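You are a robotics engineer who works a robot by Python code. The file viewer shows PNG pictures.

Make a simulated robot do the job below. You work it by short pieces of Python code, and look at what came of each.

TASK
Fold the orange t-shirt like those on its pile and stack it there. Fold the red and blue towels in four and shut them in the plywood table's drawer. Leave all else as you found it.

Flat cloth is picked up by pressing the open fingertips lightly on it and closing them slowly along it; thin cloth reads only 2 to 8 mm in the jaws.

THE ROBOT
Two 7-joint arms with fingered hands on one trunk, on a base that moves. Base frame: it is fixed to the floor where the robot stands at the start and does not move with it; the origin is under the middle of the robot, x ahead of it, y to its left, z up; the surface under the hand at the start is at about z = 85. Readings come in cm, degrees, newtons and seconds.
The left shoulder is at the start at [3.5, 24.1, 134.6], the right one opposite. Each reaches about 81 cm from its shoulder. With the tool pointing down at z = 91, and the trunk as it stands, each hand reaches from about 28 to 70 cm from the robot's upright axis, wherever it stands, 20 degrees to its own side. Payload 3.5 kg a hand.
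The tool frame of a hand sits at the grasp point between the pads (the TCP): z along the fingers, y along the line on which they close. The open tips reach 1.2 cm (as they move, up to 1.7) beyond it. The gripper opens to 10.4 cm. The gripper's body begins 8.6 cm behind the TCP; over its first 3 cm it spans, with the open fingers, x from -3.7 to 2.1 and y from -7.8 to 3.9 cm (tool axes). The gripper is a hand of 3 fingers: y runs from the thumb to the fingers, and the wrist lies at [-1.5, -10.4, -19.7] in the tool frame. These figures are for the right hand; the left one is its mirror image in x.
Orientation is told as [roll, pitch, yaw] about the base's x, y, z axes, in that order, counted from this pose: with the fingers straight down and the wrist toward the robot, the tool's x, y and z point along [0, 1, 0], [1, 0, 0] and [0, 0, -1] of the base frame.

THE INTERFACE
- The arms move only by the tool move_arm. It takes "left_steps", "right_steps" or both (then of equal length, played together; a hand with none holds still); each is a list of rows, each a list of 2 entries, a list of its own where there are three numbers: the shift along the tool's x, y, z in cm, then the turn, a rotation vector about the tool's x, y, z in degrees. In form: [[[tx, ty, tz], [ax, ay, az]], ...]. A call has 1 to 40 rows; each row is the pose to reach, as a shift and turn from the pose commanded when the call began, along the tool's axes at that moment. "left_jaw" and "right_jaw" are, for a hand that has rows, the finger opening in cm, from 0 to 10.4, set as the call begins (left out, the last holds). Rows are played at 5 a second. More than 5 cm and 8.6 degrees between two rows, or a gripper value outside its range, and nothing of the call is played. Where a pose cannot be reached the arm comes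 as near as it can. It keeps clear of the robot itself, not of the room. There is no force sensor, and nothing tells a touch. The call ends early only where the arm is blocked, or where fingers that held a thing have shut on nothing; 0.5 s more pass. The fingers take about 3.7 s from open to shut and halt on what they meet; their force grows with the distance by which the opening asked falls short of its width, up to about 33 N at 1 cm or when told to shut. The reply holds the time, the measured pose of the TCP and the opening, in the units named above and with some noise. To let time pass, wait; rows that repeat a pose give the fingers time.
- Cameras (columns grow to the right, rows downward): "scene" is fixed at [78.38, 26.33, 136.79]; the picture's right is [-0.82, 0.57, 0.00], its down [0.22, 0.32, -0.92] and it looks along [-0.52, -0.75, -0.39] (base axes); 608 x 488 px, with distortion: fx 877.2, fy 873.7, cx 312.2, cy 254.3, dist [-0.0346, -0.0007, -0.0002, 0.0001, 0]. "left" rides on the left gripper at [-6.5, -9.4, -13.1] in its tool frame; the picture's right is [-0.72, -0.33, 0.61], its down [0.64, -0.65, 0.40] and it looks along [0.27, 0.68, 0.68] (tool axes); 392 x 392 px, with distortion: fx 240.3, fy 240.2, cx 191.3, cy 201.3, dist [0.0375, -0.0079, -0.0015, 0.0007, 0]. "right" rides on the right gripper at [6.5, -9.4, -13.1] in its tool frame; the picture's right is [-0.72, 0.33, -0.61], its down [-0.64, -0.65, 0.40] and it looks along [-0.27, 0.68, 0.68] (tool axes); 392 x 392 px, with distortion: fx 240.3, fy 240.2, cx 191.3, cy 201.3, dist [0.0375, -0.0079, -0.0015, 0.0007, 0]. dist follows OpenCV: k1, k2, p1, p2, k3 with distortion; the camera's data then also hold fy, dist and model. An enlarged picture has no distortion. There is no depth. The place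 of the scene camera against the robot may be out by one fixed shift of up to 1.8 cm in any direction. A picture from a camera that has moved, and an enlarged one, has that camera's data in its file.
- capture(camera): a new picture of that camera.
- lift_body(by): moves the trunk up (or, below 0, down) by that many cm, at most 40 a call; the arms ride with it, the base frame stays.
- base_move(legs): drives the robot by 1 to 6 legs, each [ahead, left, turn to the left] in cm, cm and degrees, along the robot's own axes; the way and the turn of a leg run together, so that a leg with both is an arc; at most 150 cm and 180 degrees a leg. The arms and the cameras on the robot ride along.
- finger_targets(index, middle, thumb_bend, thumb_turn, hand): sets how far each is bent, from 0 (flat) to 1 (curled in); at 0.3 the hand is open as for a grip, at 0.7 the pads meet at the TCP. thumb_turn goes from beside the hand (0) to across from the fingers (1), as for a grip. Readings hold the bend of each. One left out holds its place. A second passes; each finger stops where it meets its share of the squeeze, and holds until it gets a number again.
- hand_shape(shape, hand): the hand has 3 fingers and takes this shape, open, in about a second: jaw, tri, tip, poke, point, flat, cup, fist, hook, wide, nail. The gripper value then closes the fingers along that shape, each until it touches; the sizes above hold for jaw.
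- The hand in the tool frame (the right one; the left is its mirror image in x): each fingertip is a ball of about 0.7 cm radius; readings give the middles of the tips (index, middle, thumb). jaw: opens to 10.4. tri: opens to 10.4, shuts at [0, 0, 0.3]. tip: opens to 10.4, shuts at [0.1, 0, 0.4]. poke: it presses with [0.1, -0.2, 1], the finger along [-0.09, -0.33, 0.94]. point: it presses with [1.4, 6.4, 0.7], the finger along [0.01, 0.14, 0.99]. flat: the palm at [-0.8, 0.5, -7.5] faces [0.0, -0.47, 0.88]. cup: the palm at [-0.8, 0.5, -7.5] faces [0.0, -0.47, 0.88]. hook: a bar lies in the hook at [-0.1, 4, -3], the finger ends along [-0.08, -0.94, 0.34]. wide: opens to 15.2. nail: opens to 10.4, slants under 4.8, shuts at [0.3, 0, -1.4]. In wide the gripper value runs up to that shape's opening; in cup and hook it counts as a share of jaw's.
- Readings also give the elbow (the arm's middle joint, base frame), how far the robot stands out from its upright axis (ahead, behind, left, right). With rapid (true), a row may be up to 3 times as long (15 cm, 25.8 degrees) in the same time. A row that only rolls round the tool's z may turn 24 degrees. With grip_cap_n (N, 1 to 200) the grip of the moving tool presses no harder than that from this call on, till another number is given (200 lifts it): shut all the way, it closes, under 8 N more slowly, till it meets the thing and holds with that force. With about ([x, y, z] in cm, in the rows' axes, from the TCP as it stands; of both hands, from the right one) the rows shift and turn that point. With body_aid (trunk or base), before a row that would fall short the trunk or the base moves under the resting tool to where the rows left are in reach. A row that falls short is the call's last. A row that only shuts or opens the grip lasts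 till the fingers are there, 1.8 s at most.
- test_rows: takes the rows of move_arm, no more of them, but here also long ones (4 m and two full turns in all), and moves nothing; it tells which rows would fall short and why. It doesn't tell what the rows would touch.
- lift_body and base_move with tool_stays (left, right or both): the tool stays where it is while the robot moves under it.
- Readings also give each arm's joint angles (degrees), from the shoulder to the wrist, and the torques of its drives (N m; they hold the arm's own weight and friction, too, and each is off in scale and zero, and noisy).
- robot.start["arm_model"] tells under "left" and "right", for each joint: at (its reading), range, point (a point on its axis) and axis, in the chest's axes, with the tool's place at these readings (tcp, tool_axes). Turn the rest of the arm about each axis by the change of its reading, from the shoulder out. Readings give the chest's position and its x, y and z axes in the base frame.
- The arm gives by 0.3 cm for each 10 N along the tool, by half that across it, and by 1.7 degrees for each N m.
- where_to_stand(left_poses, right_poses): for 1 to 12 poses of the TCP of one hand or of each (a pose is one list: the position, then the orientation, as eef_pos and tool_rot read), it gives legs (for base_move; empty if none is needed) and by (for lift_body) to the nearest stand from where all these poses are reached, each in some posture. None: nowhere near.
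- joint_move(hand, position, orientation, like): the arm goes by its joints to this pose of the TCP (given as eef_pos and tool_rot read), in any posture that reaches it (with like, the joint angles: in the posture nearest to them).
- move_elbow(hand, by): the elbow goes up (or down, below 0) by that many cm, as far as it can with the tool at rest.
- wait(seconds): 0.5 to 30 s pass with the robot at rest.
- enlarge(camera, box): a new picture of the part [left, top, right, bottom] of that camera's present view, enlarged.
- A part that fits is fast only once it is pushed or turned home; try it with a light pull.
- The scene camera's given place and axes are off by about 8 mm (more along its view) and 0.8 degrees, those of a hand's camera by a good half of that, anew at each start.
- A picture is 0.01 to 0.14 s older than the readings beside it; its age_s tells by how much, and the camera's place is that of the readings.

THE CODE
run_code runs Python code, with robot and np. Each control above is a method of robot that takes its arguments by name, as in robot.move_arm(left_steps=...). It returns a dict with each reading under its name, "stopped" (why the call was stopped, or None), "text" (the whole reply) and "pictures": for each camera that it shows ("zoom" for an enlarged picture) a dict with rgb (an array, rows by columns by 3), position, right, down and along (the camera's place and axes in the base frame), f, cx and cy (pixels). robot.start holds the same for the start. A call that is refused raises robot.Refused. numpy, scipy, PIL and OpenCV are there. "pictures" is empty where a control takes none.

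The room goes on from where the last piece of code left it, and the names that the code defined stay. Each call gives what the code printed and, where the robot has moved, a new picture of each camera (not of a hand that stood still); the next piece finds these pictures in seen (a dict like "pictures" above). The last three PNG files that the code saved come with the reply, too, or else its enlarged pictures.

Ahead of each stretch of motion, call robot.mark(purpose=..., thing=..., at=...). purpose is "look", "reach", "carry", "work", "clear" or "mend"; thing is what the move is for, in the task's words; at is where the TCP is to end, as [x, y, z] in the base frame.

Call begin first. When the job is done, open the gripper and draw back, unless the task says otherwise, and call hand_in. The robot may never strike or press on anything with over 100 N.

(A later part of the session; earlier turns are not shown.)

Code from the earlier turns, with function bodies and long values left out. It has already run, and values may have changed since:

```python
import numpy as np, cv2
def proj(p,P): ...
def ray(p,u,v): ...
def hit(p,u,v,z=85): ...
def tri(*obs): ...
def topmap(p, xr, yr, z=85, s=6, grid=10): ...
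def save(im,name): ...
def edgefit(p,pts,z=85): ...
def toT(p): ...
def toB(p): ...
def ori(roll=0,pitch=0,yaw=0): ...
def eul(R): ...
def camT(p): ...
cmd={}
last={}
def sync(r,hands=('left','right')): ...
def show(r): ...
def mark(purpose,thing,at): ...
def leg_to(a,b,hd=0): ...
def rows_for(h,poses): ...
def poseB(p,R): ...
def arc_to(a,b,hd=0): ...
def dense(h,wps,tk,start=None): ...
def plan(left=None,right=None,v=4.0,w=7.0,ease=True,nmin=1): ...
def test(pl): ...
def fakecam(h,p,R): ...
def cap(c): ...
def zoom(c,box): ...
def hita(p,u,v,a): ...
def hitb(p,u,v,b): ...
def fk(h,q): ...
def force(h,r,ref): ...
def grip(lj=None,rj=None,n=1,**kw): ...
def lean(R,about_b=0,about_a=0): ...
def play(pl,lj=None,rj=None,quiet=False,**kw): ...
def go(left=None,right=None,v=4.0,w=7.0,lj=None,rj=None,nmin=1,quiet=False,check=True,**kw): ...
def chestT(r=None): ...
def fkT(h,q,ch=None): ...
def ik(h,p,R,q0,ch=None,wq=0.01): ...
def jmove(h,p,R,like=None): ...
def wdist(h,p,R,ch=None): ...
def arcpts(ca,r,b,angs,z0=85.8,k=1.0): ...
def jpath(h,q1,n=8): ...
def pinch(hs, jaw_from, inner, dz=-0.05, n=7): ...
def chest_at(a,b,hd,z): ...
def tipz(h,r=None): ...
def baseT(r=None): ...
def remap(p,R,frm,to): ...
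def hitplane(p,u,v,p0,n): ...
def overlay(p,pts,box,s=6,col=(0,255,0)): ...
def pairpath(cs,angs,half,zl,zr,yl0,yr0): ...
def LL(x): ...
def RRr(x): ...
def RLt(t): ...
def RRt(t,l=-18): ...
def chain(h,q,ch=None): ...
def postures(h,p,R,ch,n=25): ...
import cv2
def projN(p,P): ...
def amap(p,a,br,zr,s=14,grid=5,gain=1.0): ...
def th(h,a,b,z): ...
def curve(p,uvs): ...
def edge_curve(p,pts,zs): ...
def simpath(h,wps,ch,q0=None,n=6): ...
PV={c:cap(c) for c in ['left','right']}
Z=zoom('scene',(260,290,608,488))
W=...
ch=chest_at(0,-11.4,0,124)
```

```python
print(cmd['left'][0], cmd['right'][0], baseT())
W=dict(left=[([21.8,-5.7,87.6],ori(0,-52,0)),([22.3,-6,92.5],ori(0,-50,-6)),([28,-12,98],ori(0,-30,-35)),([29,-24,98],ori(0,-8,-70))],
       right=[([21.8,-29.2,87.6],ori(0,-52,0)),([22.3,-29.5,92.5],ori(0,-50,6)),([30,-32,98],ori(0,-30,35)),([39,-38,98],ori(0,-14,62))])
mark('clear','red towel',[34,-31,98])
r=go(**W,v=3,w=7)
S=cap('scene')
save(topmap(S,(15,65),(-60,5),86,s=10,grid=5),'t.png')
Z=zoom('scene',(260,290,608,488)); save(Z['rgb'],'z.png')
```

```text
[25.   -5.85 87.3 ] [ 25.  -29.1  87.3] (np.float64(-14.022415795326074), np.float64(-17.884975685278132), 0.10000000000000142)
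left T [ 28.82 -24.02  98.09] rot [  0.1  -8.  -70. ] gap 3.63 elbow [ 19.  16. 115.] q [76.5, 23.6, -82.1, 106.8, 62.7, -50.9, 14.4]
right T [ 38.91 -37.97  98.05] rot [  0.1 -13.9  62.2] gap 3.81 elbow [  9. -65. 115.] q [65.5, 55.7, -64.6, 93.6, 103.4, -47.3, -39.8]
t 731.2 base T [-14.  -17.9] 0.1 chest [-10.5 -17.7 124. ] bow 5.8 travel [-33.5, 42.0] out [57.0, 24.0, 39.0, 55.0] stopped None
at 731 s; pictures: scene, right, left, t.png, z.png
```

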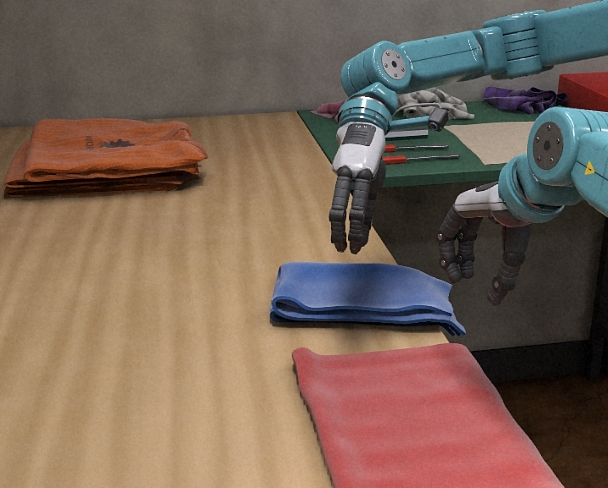

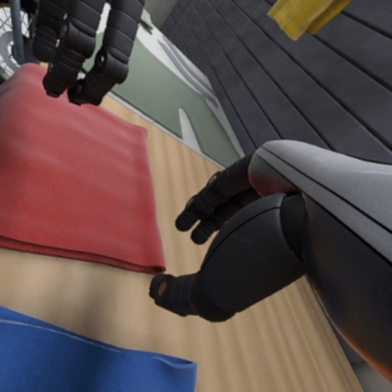

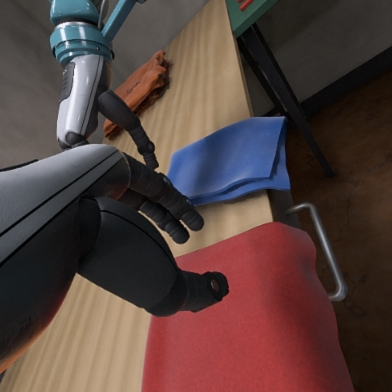

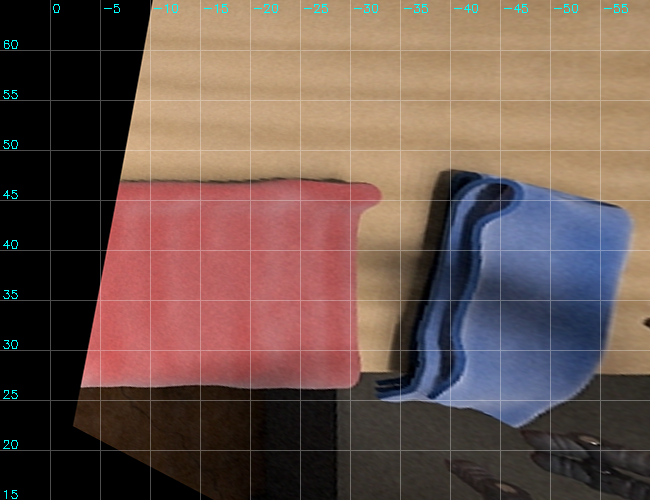

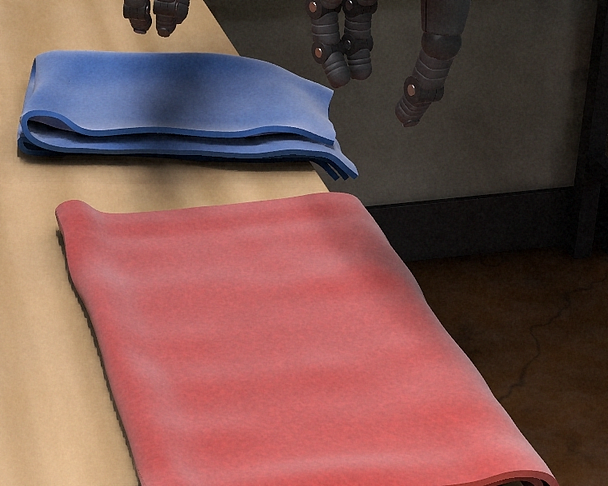

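```python
PV={c:cap(c) for c in ['left','right']}
save(np.hstack([topmap(PV['left'],(18,55),(-45,3),85.7,s=12,grid=5),topmap(PV['right'],(18,55),(-45,3),85.7,s=12,grid=5)]),'t.png')
Z=zoom('right',(0,180,200,330)); save(np.clip(Z['rgb']*1.5,0,255).astype(np.uint8),'z.png')
Z2=zoom('left',(170,190,370,390)); save(np.clip(Z2['rgb']*1.5,0,255).astype(np.uint8),'z2.png')
```

```text
at 731 s; pictures: t.png, z.png, z2.png
```

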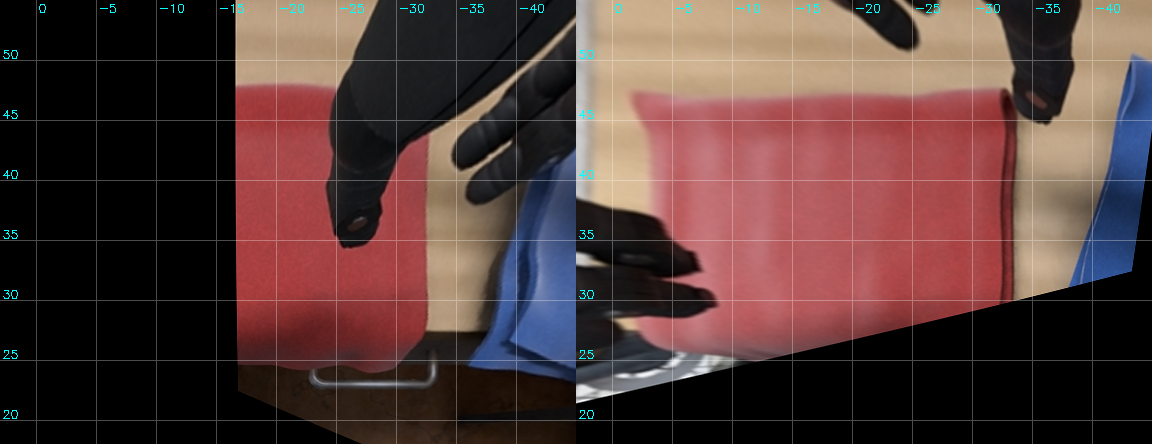

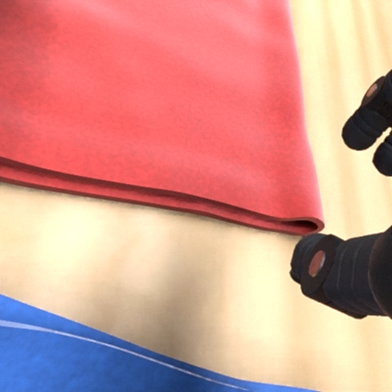

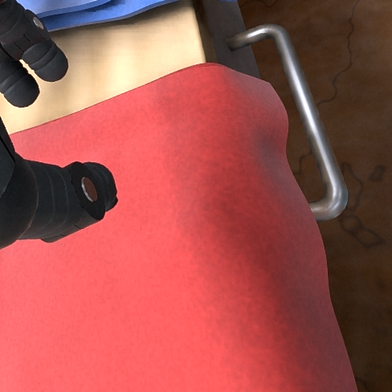

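```python
mark('reach','red towel',[37,-31.4,86.3])
r=robot.base_move(legs=[arc_to(0,-11.2,0)]); print(r['text'].split('clock:')[0]); sync(r); show(r)
W=dict(left=[([30.5,-30.5,92.5],ori(0,6,-86)),([29.8,-31.4,88.6],ori(0,10,-88))],right=[([45,-31.4,92.5],ori(0,-8,84)),([44.2,-31.4,88.6],ori(0,-8,88))])
r=go(**W,v=3,w=7,lj=3.6,rj=3.6)
print(tipz('left'),tipz('right'))
PV={c:cap(c) for c in ['left','right']}
save(np.hstack([topmap(PV['left'],(18,55),(-45,-15),85.7,s=16,grid=5),topmap(PV['right'],(18,55),(-45,-15),85.7,s=16,grid=5)]),'t.png')
```

```text
left T [ 42.69 -17.24  98.01] rot [  0.   -8.1 -70.1] gap 3.63 elbow [ 33.  23. 115.] q [76.3, 23.7, -82.1, 106.9, 62.5, -50.8, 14.5]
right T [ 52.71 -31.27  98.01] rot [  0.  -13.9  61.9] gap 3.81 elbow [ 22. -58. 115.] q [65.5, 55.8, -64.6, 93.8, 103.1, -47.2, -39.6]
t 732.9 base T [ -0.1 -10.5] -0.2 chest [  3.4 -10.9 124. ] bow 5.9 travel [-33.4, 42.0] out [57.0, 24.0, 40.0, 55.0] stopped None
left T [ 29.85 -31.4   88.59] rot [ -0.1   9.8 -88.1] gap 3.63 elbow [ 31.   4. 111.] q [70.4, -13.1, -93.0, 81.6, 61.3, -62.3, 8.6]
right T [ 44.2  -31.39  88.56] rot [ 0.1 -8.1 88.1] gap 3.81 elbow [ 21. -58. 112.] q [55.6, 54.0, -65.7, 91.6, 109.2, -58.8, -69.0]
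t 735.2 base T [ -0.4 -11. ] -0.2 chest [  3.4 -10.9 124. ] bow 5.8 travel [-33.4, 42.0] out [50.0, 24.0, 30.0, 54.0] stopped None
[[29.29, -33.77, 87.8], [31.03, -33.77, 87.77], [29.75, -28.74, 88.76]] [[43.64, -28.85, 88.57], [45.36, -28.87, 88.54], [44.01, -33.89, 87.81]]
at 735 s; pictures: scene, right, left, t.png
```

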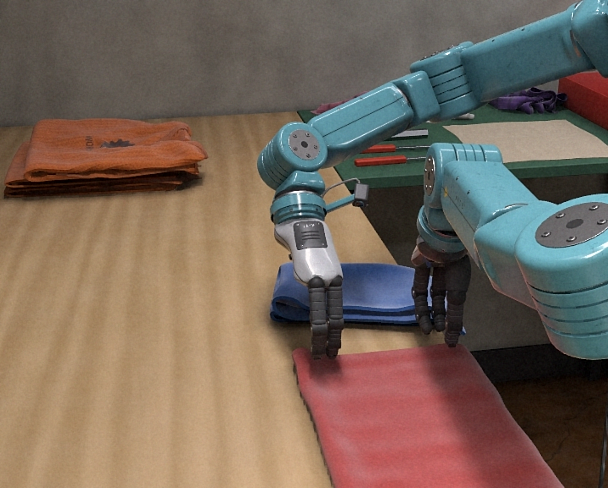

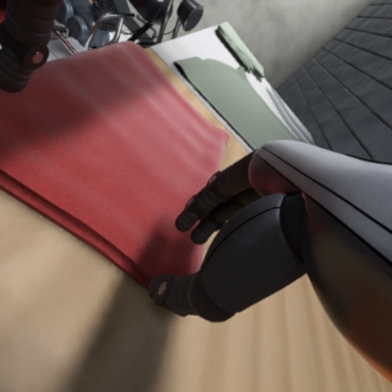

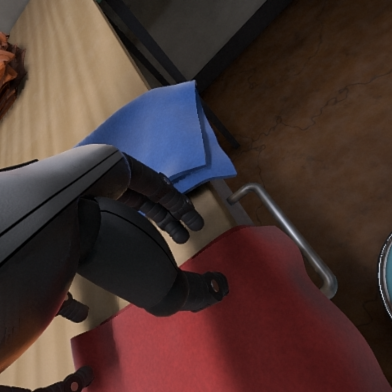

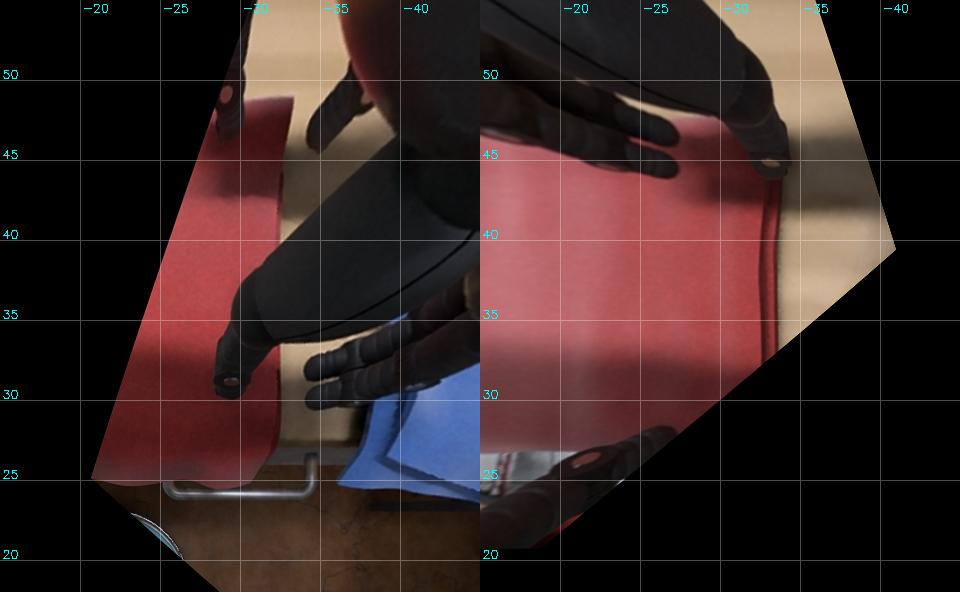

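```python
r0=dict(last)
r=go(left=[([29.8,-31.5,86.25],None)],right=[([44.2,-31.6,86.25],None)],v=1.2,quiet=True)
print(force('left',r,r0)[0],force('right',r,r0)[0],tipz('left'),tipz('right'))
mark('work','red towel',[37,-30.5,86.2])
r=pinch(['left','right'],2.0,{'left':-1,'right':1},dz=-0.1)
print(r['left_fingertips'],r['right_fingertips'],force('left',r,r0)[0],force('right',r,r0)[0])
Z=zoom('right',(60,170,260,370)); Z2=zoom('left',(130,170,330,370))
save(np.clip(np.hstack([Z2['rgb'],Z['rgb']])*1.7,0,255).astype(np.uint8),'z.png')
Z3=zoom('scene',(270,290,490,420)); save(Z3['rgb'],'z3.png')
```

```text
[1.3 0.9 6.6] [-0.9 -0.9  4.9] [[29.21, -33.94, 85.78], [30.94, -34.0, 85.74], [29.65, -28.97, 86.7]] [[43.66, -29.07, 86.5], [45.38, -29.09, 86.47], [44.15, -34.15, 85.83]]
left T [ 29.77 -30.62  86.37] rot [ -0.1   9.8 -88. ] gap 0.0 elbow [ 30.   4. 109.] q [65.3, -11.6, -91.9, 81.2, 57.2, -62.8, 6.1]
right T [ 44.27 -30.4   86.52] rot [-0.  -8.5 88.2] gap 0.47 elbow [ 22. -57. 111.] q [53.7, 51.5, -66.1, 89.2, 108.3, -57.0, -70.8]
t 738.1 base T [ -0.4 -11. ] -0.2 chest [  3.3 -10.8 124.1] bow 5.8 travel [-33.4, 42.0] out [50.0, 24.0, 30.0, 53.0] stopped None
[[-0.64, 0.57, 0.53], [1.1, 0.34, 0.49], [0.22, -1.97, 0.45]] [[0.74, 0.72, 0.37], [-1.09, 0.66, 0.46], [0.09, -1.43, 0.34]] [1.5 0.4 5.9] [-1.7  1.9  7.7]
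at 740 s; pictures: scene, right, left, z.png, z3.png
```

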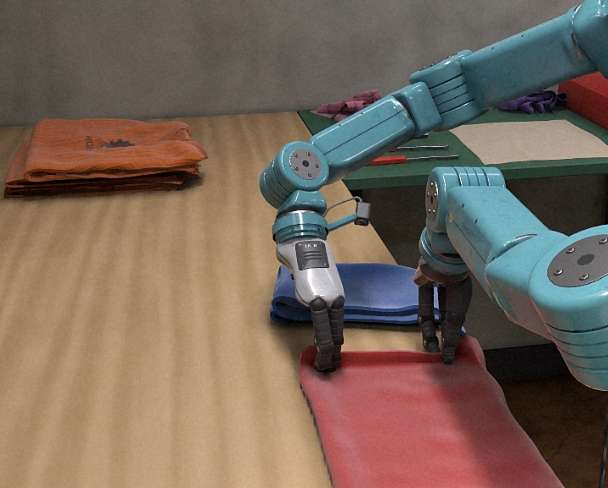

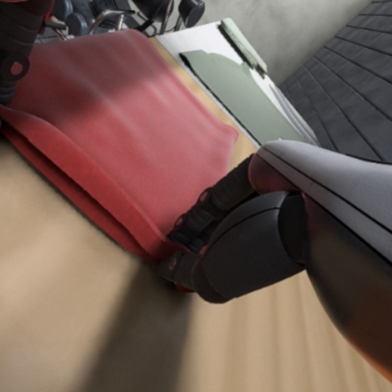

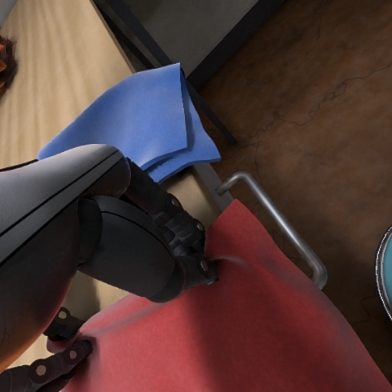

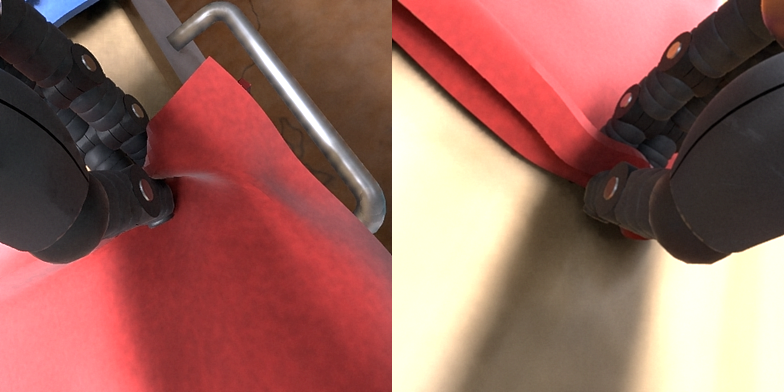

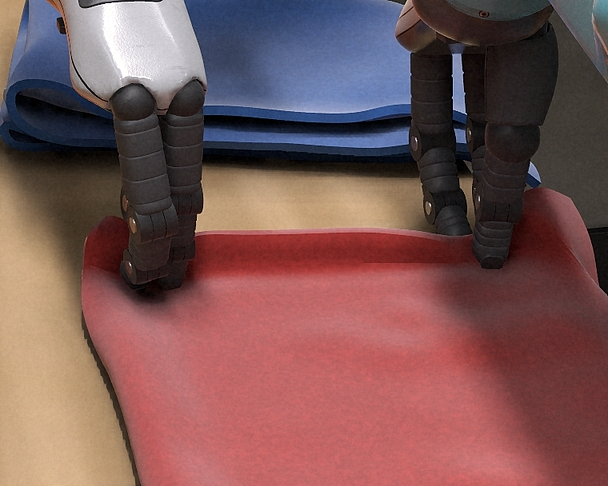

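```python
mark('work','red towel',[37,-29,91])
r=go(left=[([29.8,-29.0,91.0],ori(0,5,-88))],right=[([44.3,-29.0,91.0],ori(0,-4,88))],v=1.4)
print(r['left_fingertips'],r['right_fingertips'])
Z=zoom('right',(0,80,260,340)); Z2=zoom('left',(100,130,360,390))
save(np.clip(np.hstack([Z2['rgb'],Z['rgb']])*1.7,0,255).astype(np.uint8),'z.png')
```

```text
left T [ 29.86 -28.98  91.03] rot [  0.   5. -88.] gap 0.0 elbow [ 32.   8. 110.] q [67.8, -5.0, -87.7, 93.8, 57.2, -64.6, 9.6]
right T [ 44.26 -28.96  91.02] rot [ 0.1 -4.2 87.8] gap 0.0 elbow [ 23. -57. 113.] q [61.6, 52.4, -69.2, 97.0, 103.0, -59.2, -57.1]
t 742.9 base T [ -0.4 -11. ] -0.2 chest [  3.4 -10.8 124. ] bow 5.8 travel [-33.4, 42.0] out [51.0, 24.0, 30.0, 54.0] stopped None
[[-0.57, 0.06, 0.37], [1.17, 0.25, 0.53], [0.19, -1.37, 0.36]] [[0.65, 0.38, 0.44], [-1.31, 0.05, 0.13], [-0.23, -1.31, 0.29]]
at 743 s; pictures: scene, right, left, z.png
```

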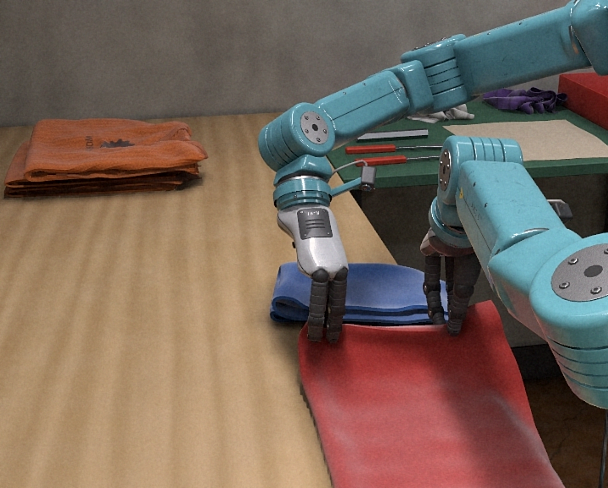

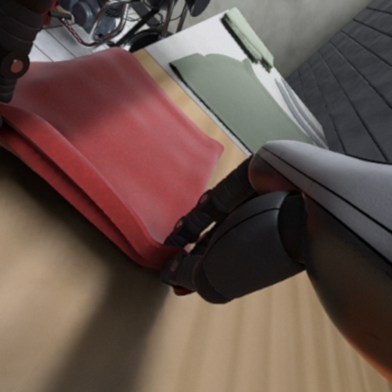

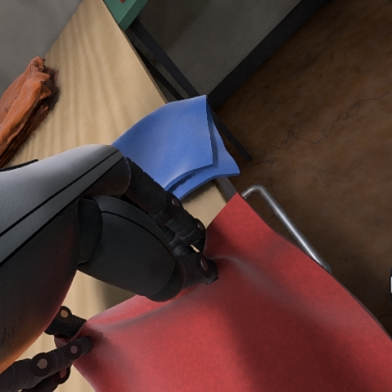

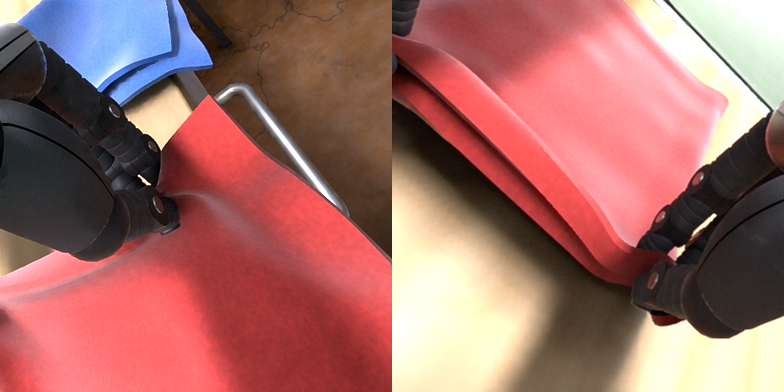

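```python
Z=zoom('right',(0,70,110,180)); 
Z3=zoom('scene',(400,270,580,488))
save(np.clip(Z['rgb']*1.9,0,255).astype(np.uint8),'z.png'); save(np.clip(Z3['rgb']*1.3,0,255).astype(np.uint8),'z3.png')
Rr=cap('right')
for bb in (-29.3,-30.5,-32): print(bb,[hitb(Rr,u,v,bb).round(1).tolist() for u,v in [(1,104),(1,122),(1,143),(60,205),(130,258)]])
```

```text
-29.3 [[31.0, -29.3, 91.8], [31.2, -29.3, 90.6], [31.4, -29.3, 89.0], [35.9, -29.3, 87.0], [42.3, -29.3, 86.3]]
-30.5 [[31.8, -30.5, 93.2], [31.9, -30.5, 92.2], [32.1, -30.5, 90.8], [36.0, -30.5, 89.0], [41.7, -30.5, 88.5]]
-32 [[32.8, -32.0, 95.1], [32.9, -32.0, 94.2], [33.1, -32.0, 93.0], [36.3, -32.0, 91.6], [40.9, -32.0, 91.1]]
at 743 s; pictures: z.png, z3.png
```

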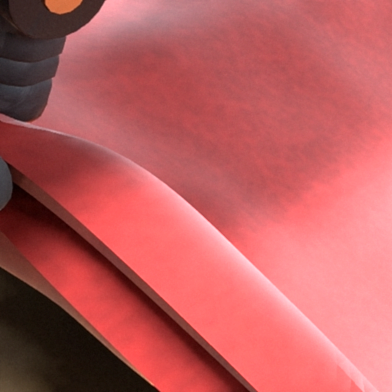

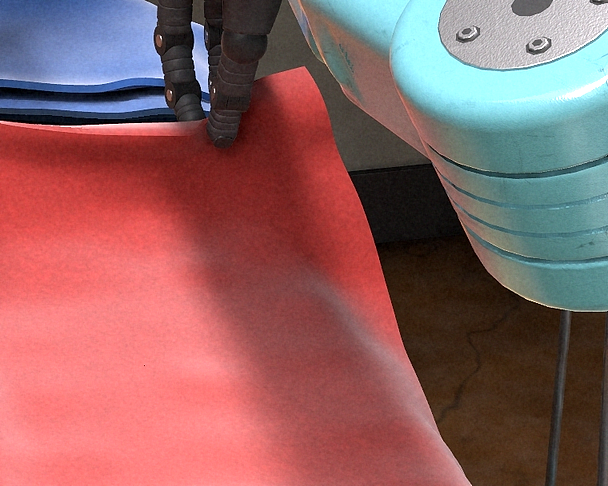

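```python
mark('work','red towel',[37,-7.5,90.5])
PW=[(-24.3,95.8,-3,3),(-18,97.7,-15,13),(-11.5,94.8,-30,26),(-7.6,90.6,-40,34)]
W=dict(left=[([29.8,b,z],ori(0,pl_,-88)) for b,z,pl_,pr_ in PW],right=[([44.4,b,z+0.15],ori(0,pr_,88)) for b,z,pl_,pr_ in PW])
r=go(**W,v=2.0,w=5)
print(r['left_fingertips'],r['right_fingertips'])
PV={c:cap(c) for c in ['left','right']}
save(np.hstack([cv2.resize(PV[c]['rgb'],None,fx=2,fy=2,interpolation=cv2.INTER_CUBIC) for c in PV]),'h.png')
```

```text
left T [29.85 -7.59 90.6 ] rot [  0.3 -39.7 -87.9] gap 0.0 elbow [ 15.  36. 106.] q [31.5, 52.8, -65.8, 117.3, 125.0, -26.9, -86.4]
right T [44.34 -7.56 90.75] rot [ 0.2 33.8 87.9] gap 0.0 elbow [ 34. -31. 116.] q [80.7, -2.9, -89.7, 67.6, 76.7, -82.2, -17.0]
t 746.6 base T [ -0.4 -11. ] -0.2 chest [  3.4 -10.9 124. ] bow 5.8 travel [-33.4, 42.0] out [51.0, 24.0, 54.0, 30.0] stopped None
[[-0.81, 0.29, 0.35], [1.11, 0.33, 0.61], [0.22, -1.2, 0.31]] [[0.55, -0.05, 0.31], [-1.09, -0.06, 0.27], [-0.26, -1.59, 0.38]]
at 747 s; pictures: scene, right, left, h.png
```

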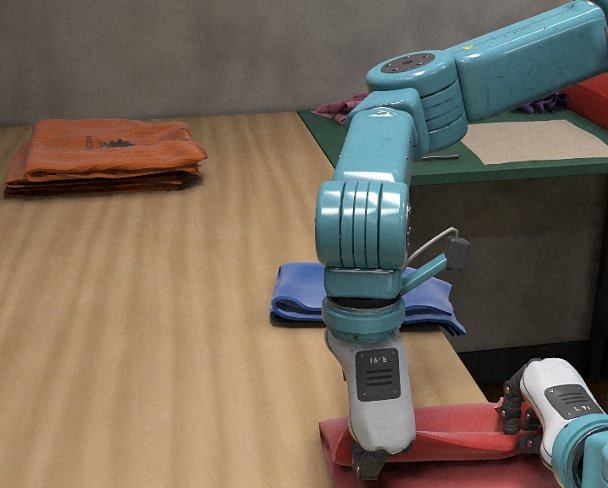

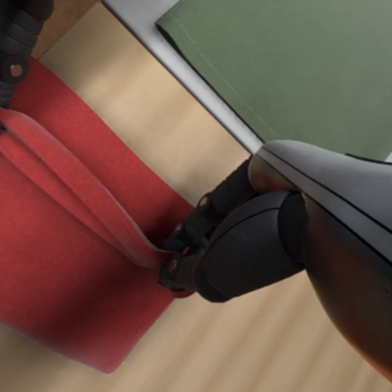

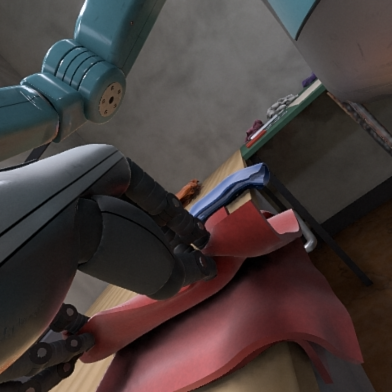

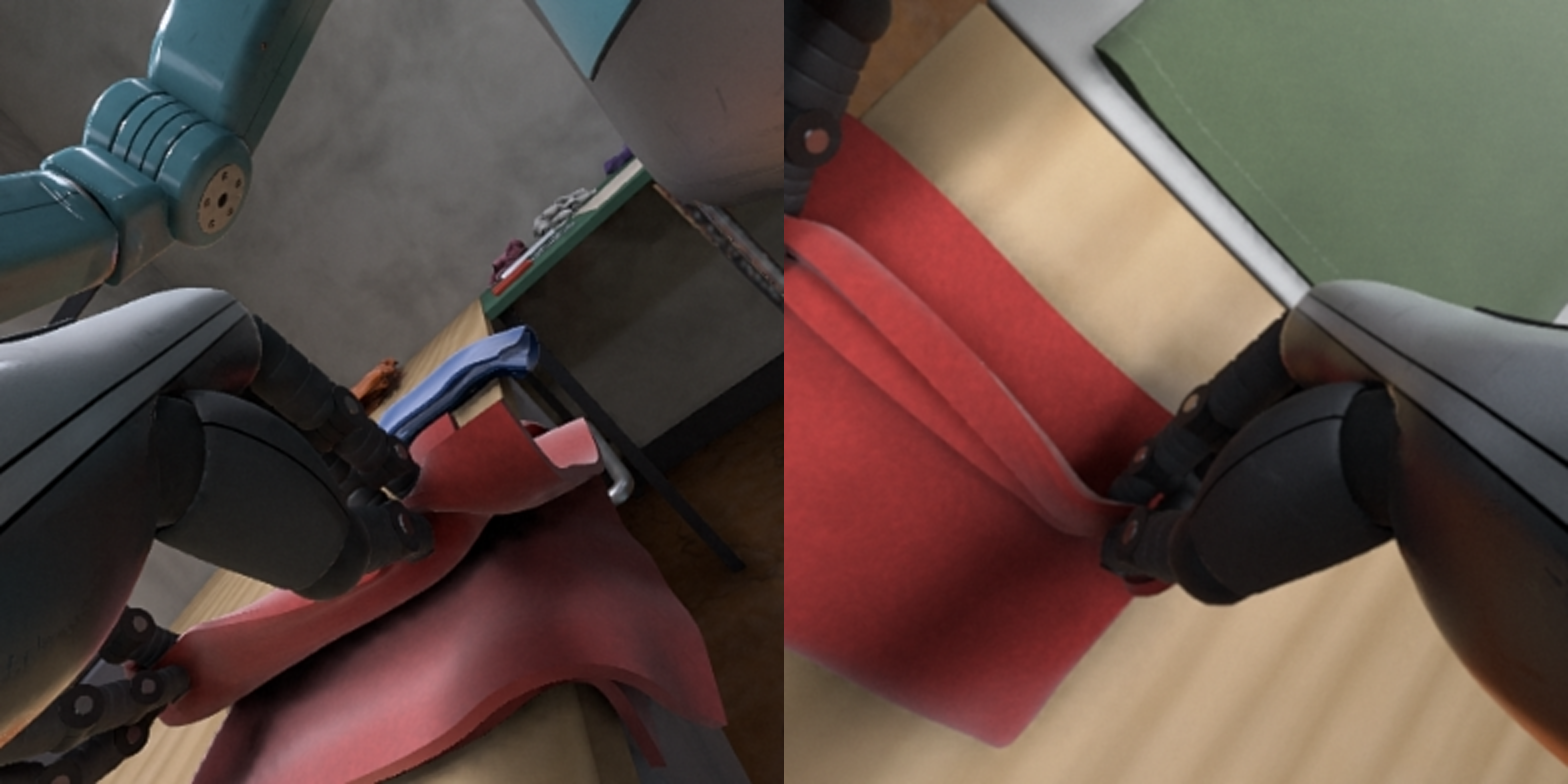

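```python
L,Rr=PV['left'],PV['right']
print(np.round(L['position'],1))
for name,(u,v) in dict(dark=(502,403),pink=(585,418),pink2=(602,465),dark2=(560,468),edge=(412,470)).items():
    o,d=ray(L,u/2,v/2)
    print(name,[( (o+d*t).round(1).tolist(), round(float(np.linalg.norm(o+d*t-cmd['left'][0])),1)) for t in (13,15,17,19,21)])
print('left edge',[hit(Rr,(u-784)/2,v/2,86.0).round(1).tolist() for u,v in [(850,118),(910,168),(975,250),(1060,325),(1170,412)]])
print('far fold',[hit(Rr,(u-784)/2,v/2,86.2).round(1).tolist() for u,v in [(1130,603),(1075,670),(1010,745),(900,700),(790,652)]])
print('held edge',[hit(Rr,(u-784)/2,v/2,91.3).round(1).tolist() for u,v in [(800,218),(880,262),(960,335),(1040,420),(1100,495)]])
print('lower corners',hita(L,724/2,725/2,24.5).round(1),hita(L,665/2,763/2,26).round(1),hit(L,575/2,680/2,85).round(1))
save(topmap(Rr,(18,55),(-28,6),86,s=16,grid=5),'t.png')
Z=zoom('left',(180,170,380,392)); save(np.clip(Z['rgb']*1.6,0,255).astype(np.uint8),'z.png')
```

```text
[22.7  7.7 94.6]
dark [([24.4, -4.8, 91.4], 6.1), ([24.7, -6.8, 90.9], 5.2), ([24.9, -8.7, 90.5], 5.0), ([25.2, -10.6, 90.0], 5.5), ([25.4, -12.5, 89.5], 6.7)]
pink [([23.1, -4.5, 89.9], 7.4), ([23.2, -6.3, 89.2], 6.9), ([23.2, -8.2, 88.5], 6.9), ([23.3, -10.0, 87.8], 7.5), ([23.4, -11.9, 87.0], 8.5)]
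pink2 [([23.5, -4.0, 88.9], 7.4), ([23.7, -5.8, 88.0], 6.9), ([23.8, -7.6, 87.2], 6.9), ([23.9, -9.4, 86.3], 7.5), ([24.0, -11.2, 85.4], 8.5)]
dark2 [([24.4, -4.1, 89.4], 6.6), ([24.6, -5.9, 88.6], 5.8), ([24.9, -7.8, 87.8], 5.7), ([25.1, -9.6, 87.0], 6.2), ([25.4, -11.4, 86.2], 7.3)]
edge [([27.3, -4.2, 91.7], 4.4), ([28.0, -6.0, 91.3], 2.5), ([28.7, -7.8, 90.8], 1.2), ([29.4, -9.6, 90.4], 2.1), ([30.1, -11.4, 89.9], 3.9)]
left edge [[27.9, -3.1, 86.0], [30.3, -3.1, 86.0], [33.8, -3.9, 86.0], [38.1, -4.1, 86.0], [44.3, -4.0, 86.0]]
far fold [[48.1, -11.9, 86.2], [47.7, -15.4, 86.2], [47.2, -19.1, 86.2], [42.4, -19.4, 86.2], [38.2, -19.5, 86.2]]
held edge [[31.2, -7.2, 91.3], [33.2, -6.9, 91.3], [36.0, -7.2, 91.3], [39.4, -7.8, 91.3], [42.5, -8.6, 91.3]]
lower corners [24.5  0.9 86.8] [26.   0.1 85.7] [27.6 -3.2 85. ]
at 747 s; pictures: t.png, z.png
```

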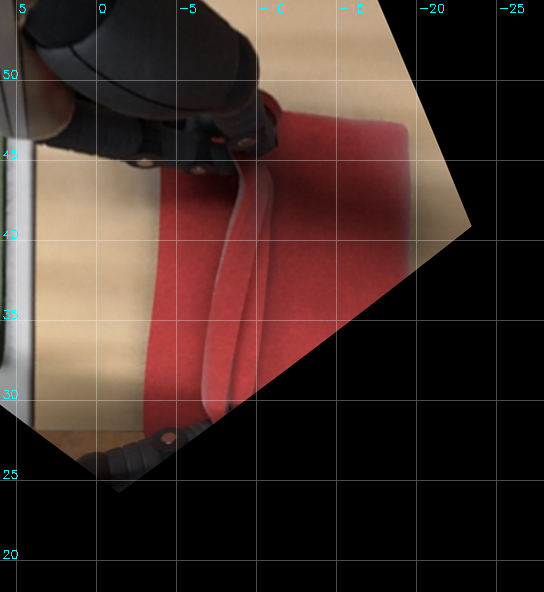

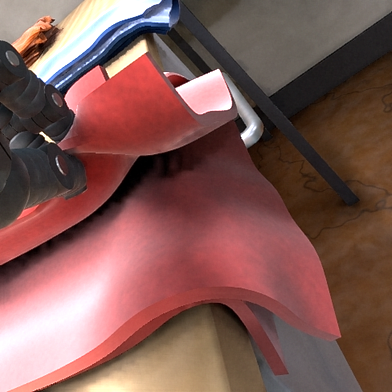

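```python
mark('work','red towel',[37,-4.8,89])
r=go(left=[([29.7,-4.6,88.9],ori(0,-46,-88))],right=[([44.2,-4.9,89.1],ori(0,38,88))],v=1.2,w=4)
print(r['left_fingertips'],r['right_fingertips'])
PV={c:cap(c) for c in ['left','right']}
save(np.hstack([cv2.resize(PV[c]['rgb'],None,fx=2,fy=2,interpolation=cv2.INTER_CUBIC) for c in PV]),'h.png')
save(topmap(PV['right'],(18,55),(-28,6),86.5,s=16,grid=5),'t.png')
```

```text
left T [29.73 -4.66 88.97] rot [  0.1 -46.2 -88.2] gap 0.0 elbow [ 12.  35. 104.] q [18.6, 51.8, -53.0, 109.4, 138.4, -39.3, -104.9]
right T [44.19 -4.9  89.14] rot [ 0.2 38.1 87.9] gap 0.0 elbow [ 33. -25. 116.] q [79.4, -13.0, -91.7, 53.7, 75.6, -83.3, -20.0]
t 747.9 base T [ -0.4 -11. ] -0.2 chest [  3.4 -10.9 124. ] bow 5.9 travel [-33.4, 42.0] out [51.0, 24.0, 54.0, 30.0] stopped None
[[-0.81, 0.29, 0.35], [1.14, 0.4, 0.56], [0.22, -1.2, 0.31]] [[0.55, -0.05, 0.31], [-1.09, -0.06, 0.27], [-0.26, -1.59, 0.38]]
at 748 s; pictures: scene, right, left, h.png, t.png
```

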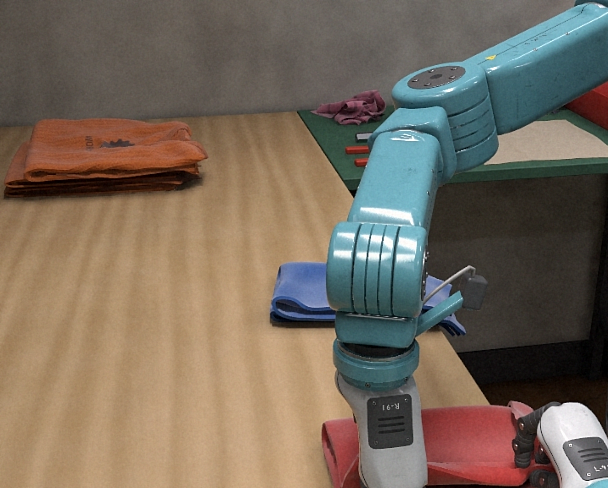

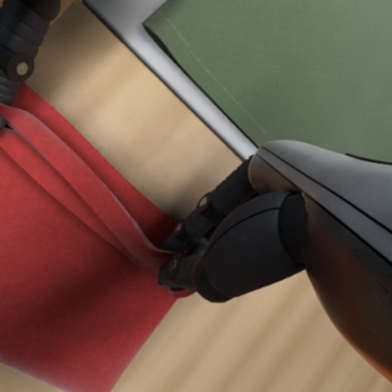

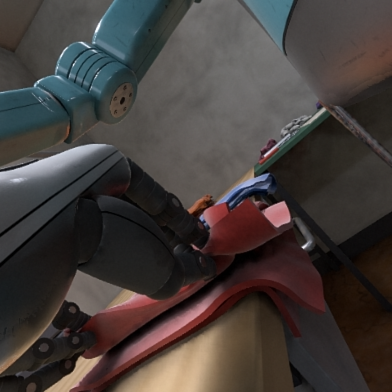

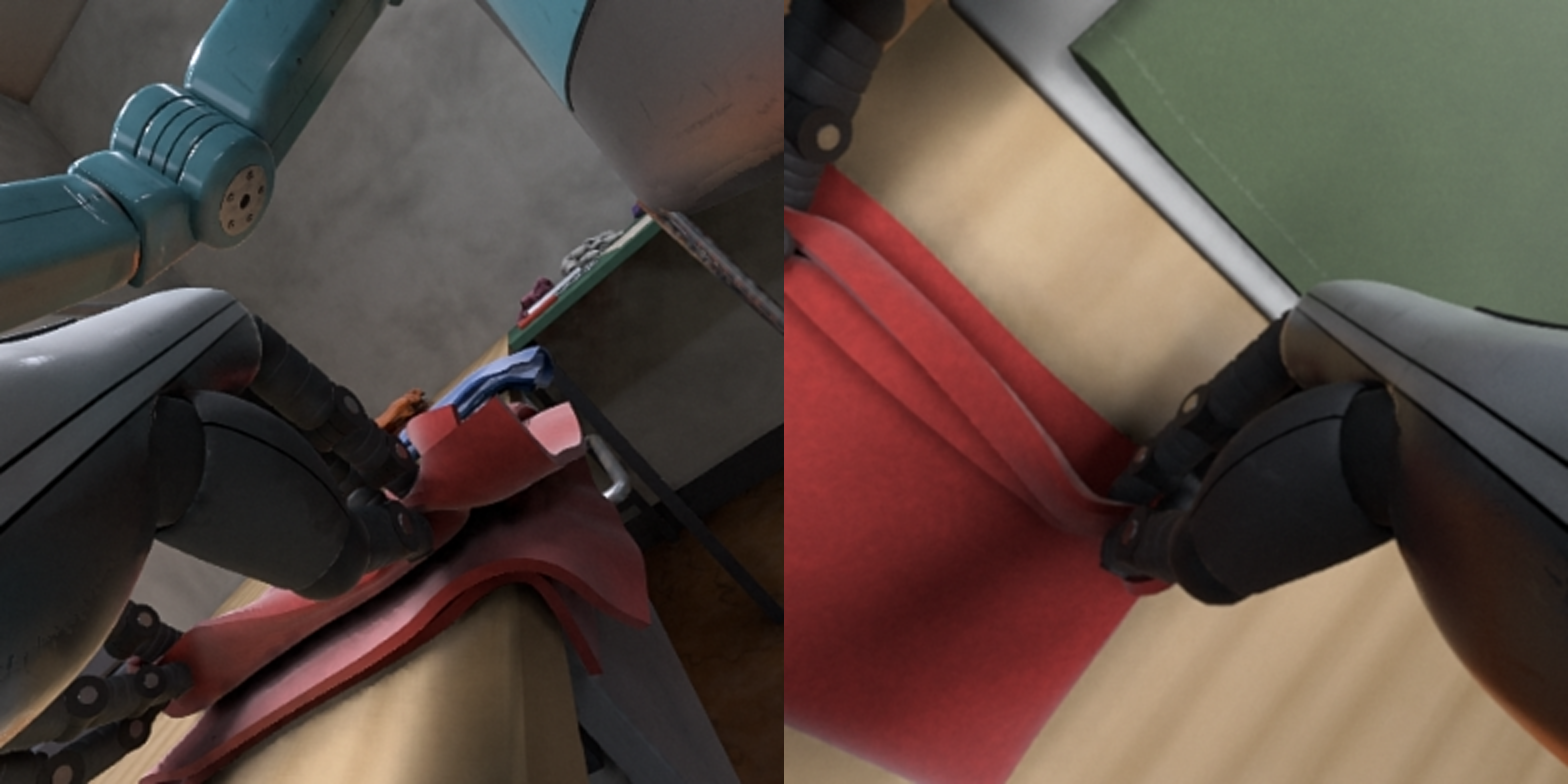

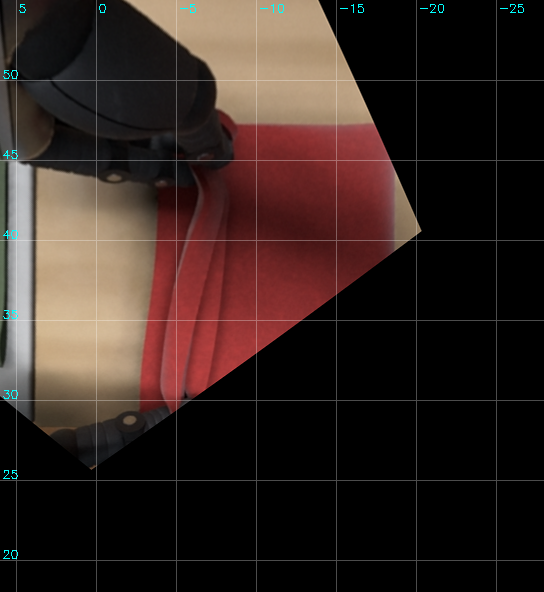

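```python
mark('clear','red towel',[37,-1,96])
W=dict(left=[([29.7,-1.6,89.9],ori(0,-46,-88)),([29.7,0.3,96],ori(0,-36,-84))],right=[([44.2,-2.0,90.2],ori(0,34,88)),([43.5,-1.2,96.5],ori(0,18,84))])
print(test(plan(**W,v=1.6,w=5)))
r=grip(2.8,2.8,quiet=True)
r=go(**W,v=1.6,w=5)
PV={c:cap(c) for c in ['left','right']}
save(np.hstack([cv2.resize(PV[c]['rgb'],None,fx=2,fy=2,interpolation=cv2.INTER_CUBIC) for c in PV]),'h.png')
```

```text
every row is in reach
left fingertips at the last pose, as now bent (base frame): [[26.4, -12.2, 95.9], [28.1, -13.0, 95.8], [27.6, -11.3, 95.1]]
right fingertips at the last pose, as now bent (base frame): [[38.6, -18.8, 96.3], [40.1, -19.6, 96.4], [38.5, -20.5, 96.7]]
left T [29.7   0.28 95.99] rot [  0.3 -36.1 -84.1] gap 2.79 elbow [ 12.  41. 113.] q [27.5, 70.8, -54.9, 128.2, 132.3, -28.8, -84.5]
right T [43.46 -1.2  96.55] rot [ 0. 18. 84.] gap 2.94 elbow [ 35. -31. 118.] q [84.2, -1.3, -84.7, 75.2, 80.2, -73.5, -8.8]
t 752.0 base T [ -0.4 -11. ] -0.2 chest [  3.4 -10.9 124. ] bow 5.8 travel [-33.4, 42.0] out [49.0, 24.0, 59.0, 29.0] stopped None
at 752 s; pictures: scene, right, left, h.png
```

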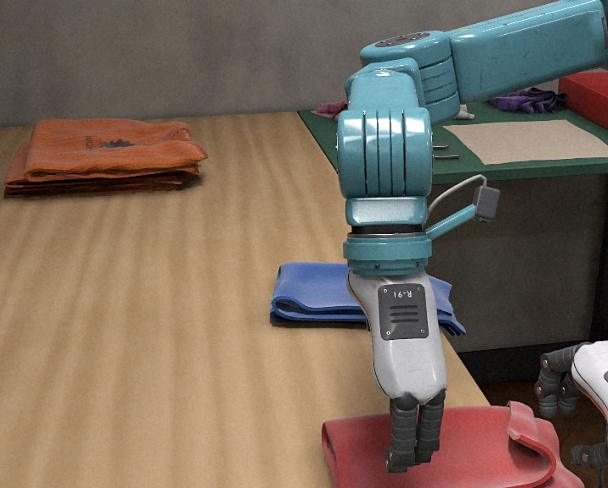

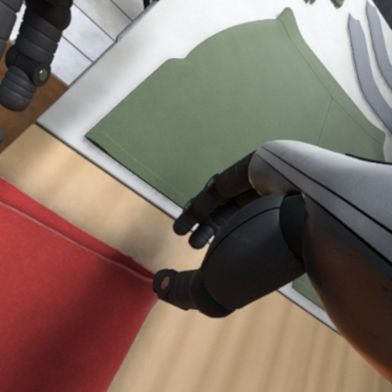

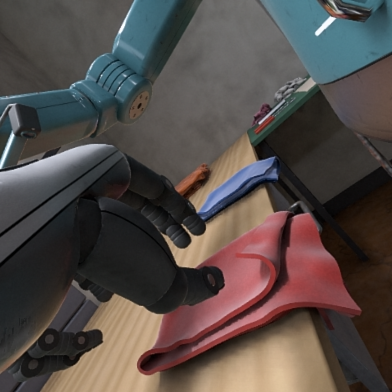

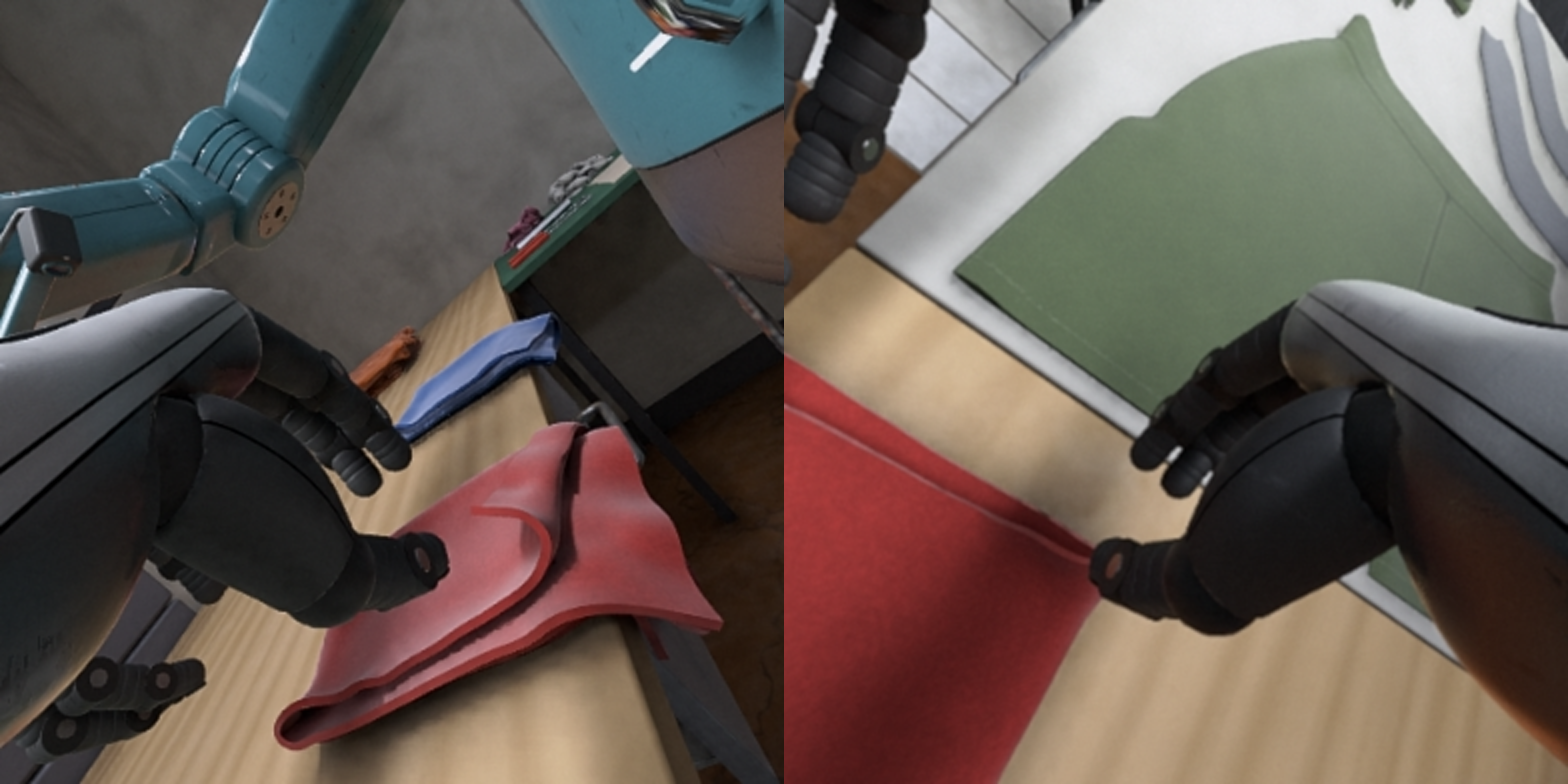

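```python
Z=zoom('left',(190,180,380,370)); save(np.clip(Z['rgb']*1.4,0,255).astype(np.uint8),'z.png')
Z3=zoom('scene',(460,380,595,488)); save(np.clip(Z3['rgb']*1.2,0,255).astype(np.uint8),'z3.png')
L=PV['left']; S=cap('scene')
for bb in (-5,-6,-7):
    print(bb,[hitb(L,u/2,v/2,bb).round(1).tolist() for u,v in [(473,510),(520,512),(548,545),(530,590),(470,630),(400,672)]])
print(tri((L,473/2,510/2),(S,508,430)))
print([hitb(L,u/2,v/2,-17.5).round(1).tolist() for u,v in [(540,430),(575,422),(583,428),(625,428)]])
save(topmap(L,(18,55),(-28,6),87,s=16,grid=5),'t.png')
```

```text
-5 [[30.1, -5.0, 91.2], [28.5, -5.0, 89.9], [28.6, -5.0, 87.7], [30.9, -5.0, 86.1], [35.0, -5.0, 85.8], [40.2, -5.0, 85.7]]
-6 [[30.5, -6.0, 90.7], [28.8, -6.0, 89.3], [29.0, -6.0, 87.0], [31.4, -6.0, 85.4], [35.7, -6.0, 85.1], [41.2, -6.0, 85.0]]
-7 [[31.0, -7.0, 90.3], [29.2, -7.0, 88.7], [29.3, -7.0, 86.3], [31.9, -7.0, 84.6], [36.4, -7.0, 84.3], [42.1, -7.0, 84.2]]
(array([30.74641779, -6.50545519, 90.48323989]), [0.01, 0.01])
[[27.6, -17.5, 87.2], [25.5, -17.5, 86.2], [25.3, -17.5, 85.5], [23.3, -17.5, 83.8]]
at 752 s; pictures: z.png, z3.png, t.png
```

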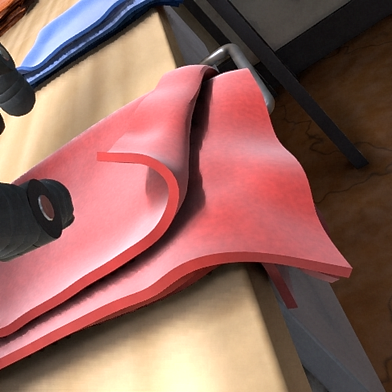

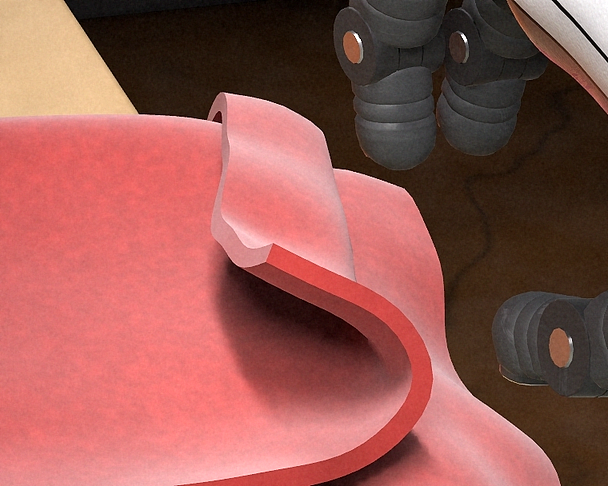

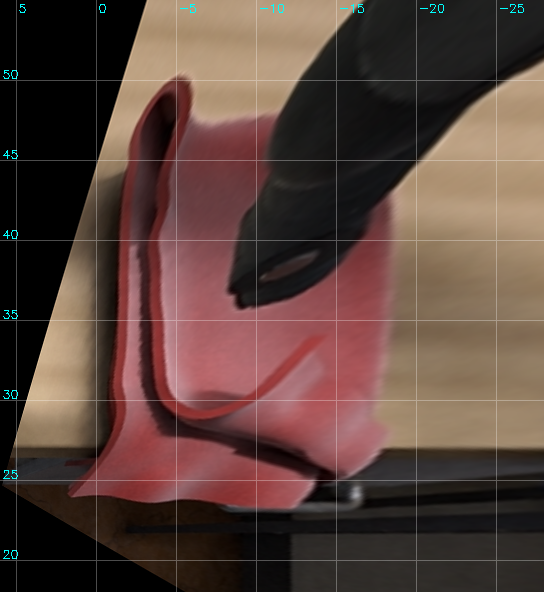

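```python
W=dict(left=[([33,-3,95.5],ori(0,-24,-84)),([35,-8.6,91.5],ori(0,-10,-84)),([33.5,-8.9,88.9],ori(0,-8,-84)),([28.5,-8.7,88.7],ori(0,-8,-84)),([23.5,-8.3,88.0],ori(0,-8,-84))],
       right=[([45,-13,100],ori(0,8,74)),([45,-25,102],ori(0,-4,60)),([44,-29,102.5],ori(0,-10,52)),([43,-32,103],ori(0,-16,44)),([42,-35,103],ori(0,-22,36))])
print(test(plan(**W,v=2.4,w=6)))
```

```text
every row is in reach
left fingertips at the last pose, as now bent (base frame): [[16.8, -19.0, 87.9], [18.4, -19.6, 87.9], [18.7, -15.2, 87.4]]
right fingertips at the last pose, as now bent (base frame): [[25.8, -48.2, 103.5], [26.2, -49.9, 103.5], [22.0, -49.6, 101.9]]
at 752 s; pictures: scene
```

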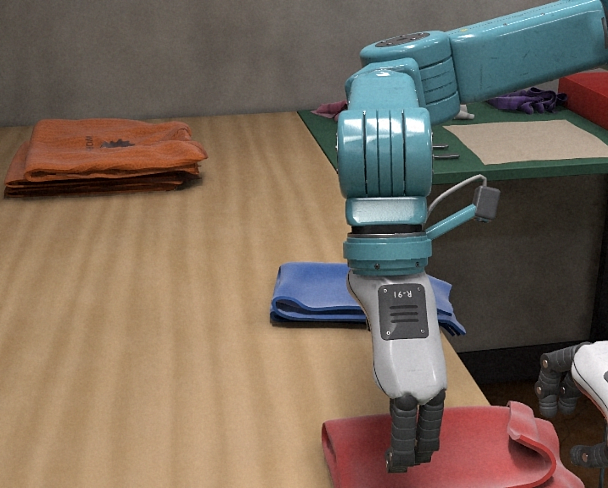

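```python
mark('mend','red towel',[23.5,-8.3,88])
r=go(**W,v=2.2,w=6)
Z3=zoom('scene',(300,350,608,488)); save(np.clip(Z3['rgb']*1.2,0,255).astype(np.uint8),'z3.png')
```

```text
left T [23.46 -8.34 88.04] rot [ -0.1  -8.1 -84. ] gap 2.79 elbow [ 20.  33. 106.] q [44.7, 45.4, -82.5, 137.1, 41.1, -49.7, 4.3]
right T [ 42.   -35.04 103.06] rot [  0.1 -22.1  35.9] gap 2.94 elbow [  9. -65. 122.] q [57.1, 88.3, -65.9, 136.3, 51.9, -24.6, 31.2]
t 756.3 base T [ -0.4 -11. ] -0.2 chest [  3.4 -10.9 124. ] bow 5.9 travel [-33.4, 42.0] out [47.0, 24.0, 50.0, 61.0] stopped None
at 756 s; pictures: scene, right, left, z3.png
```

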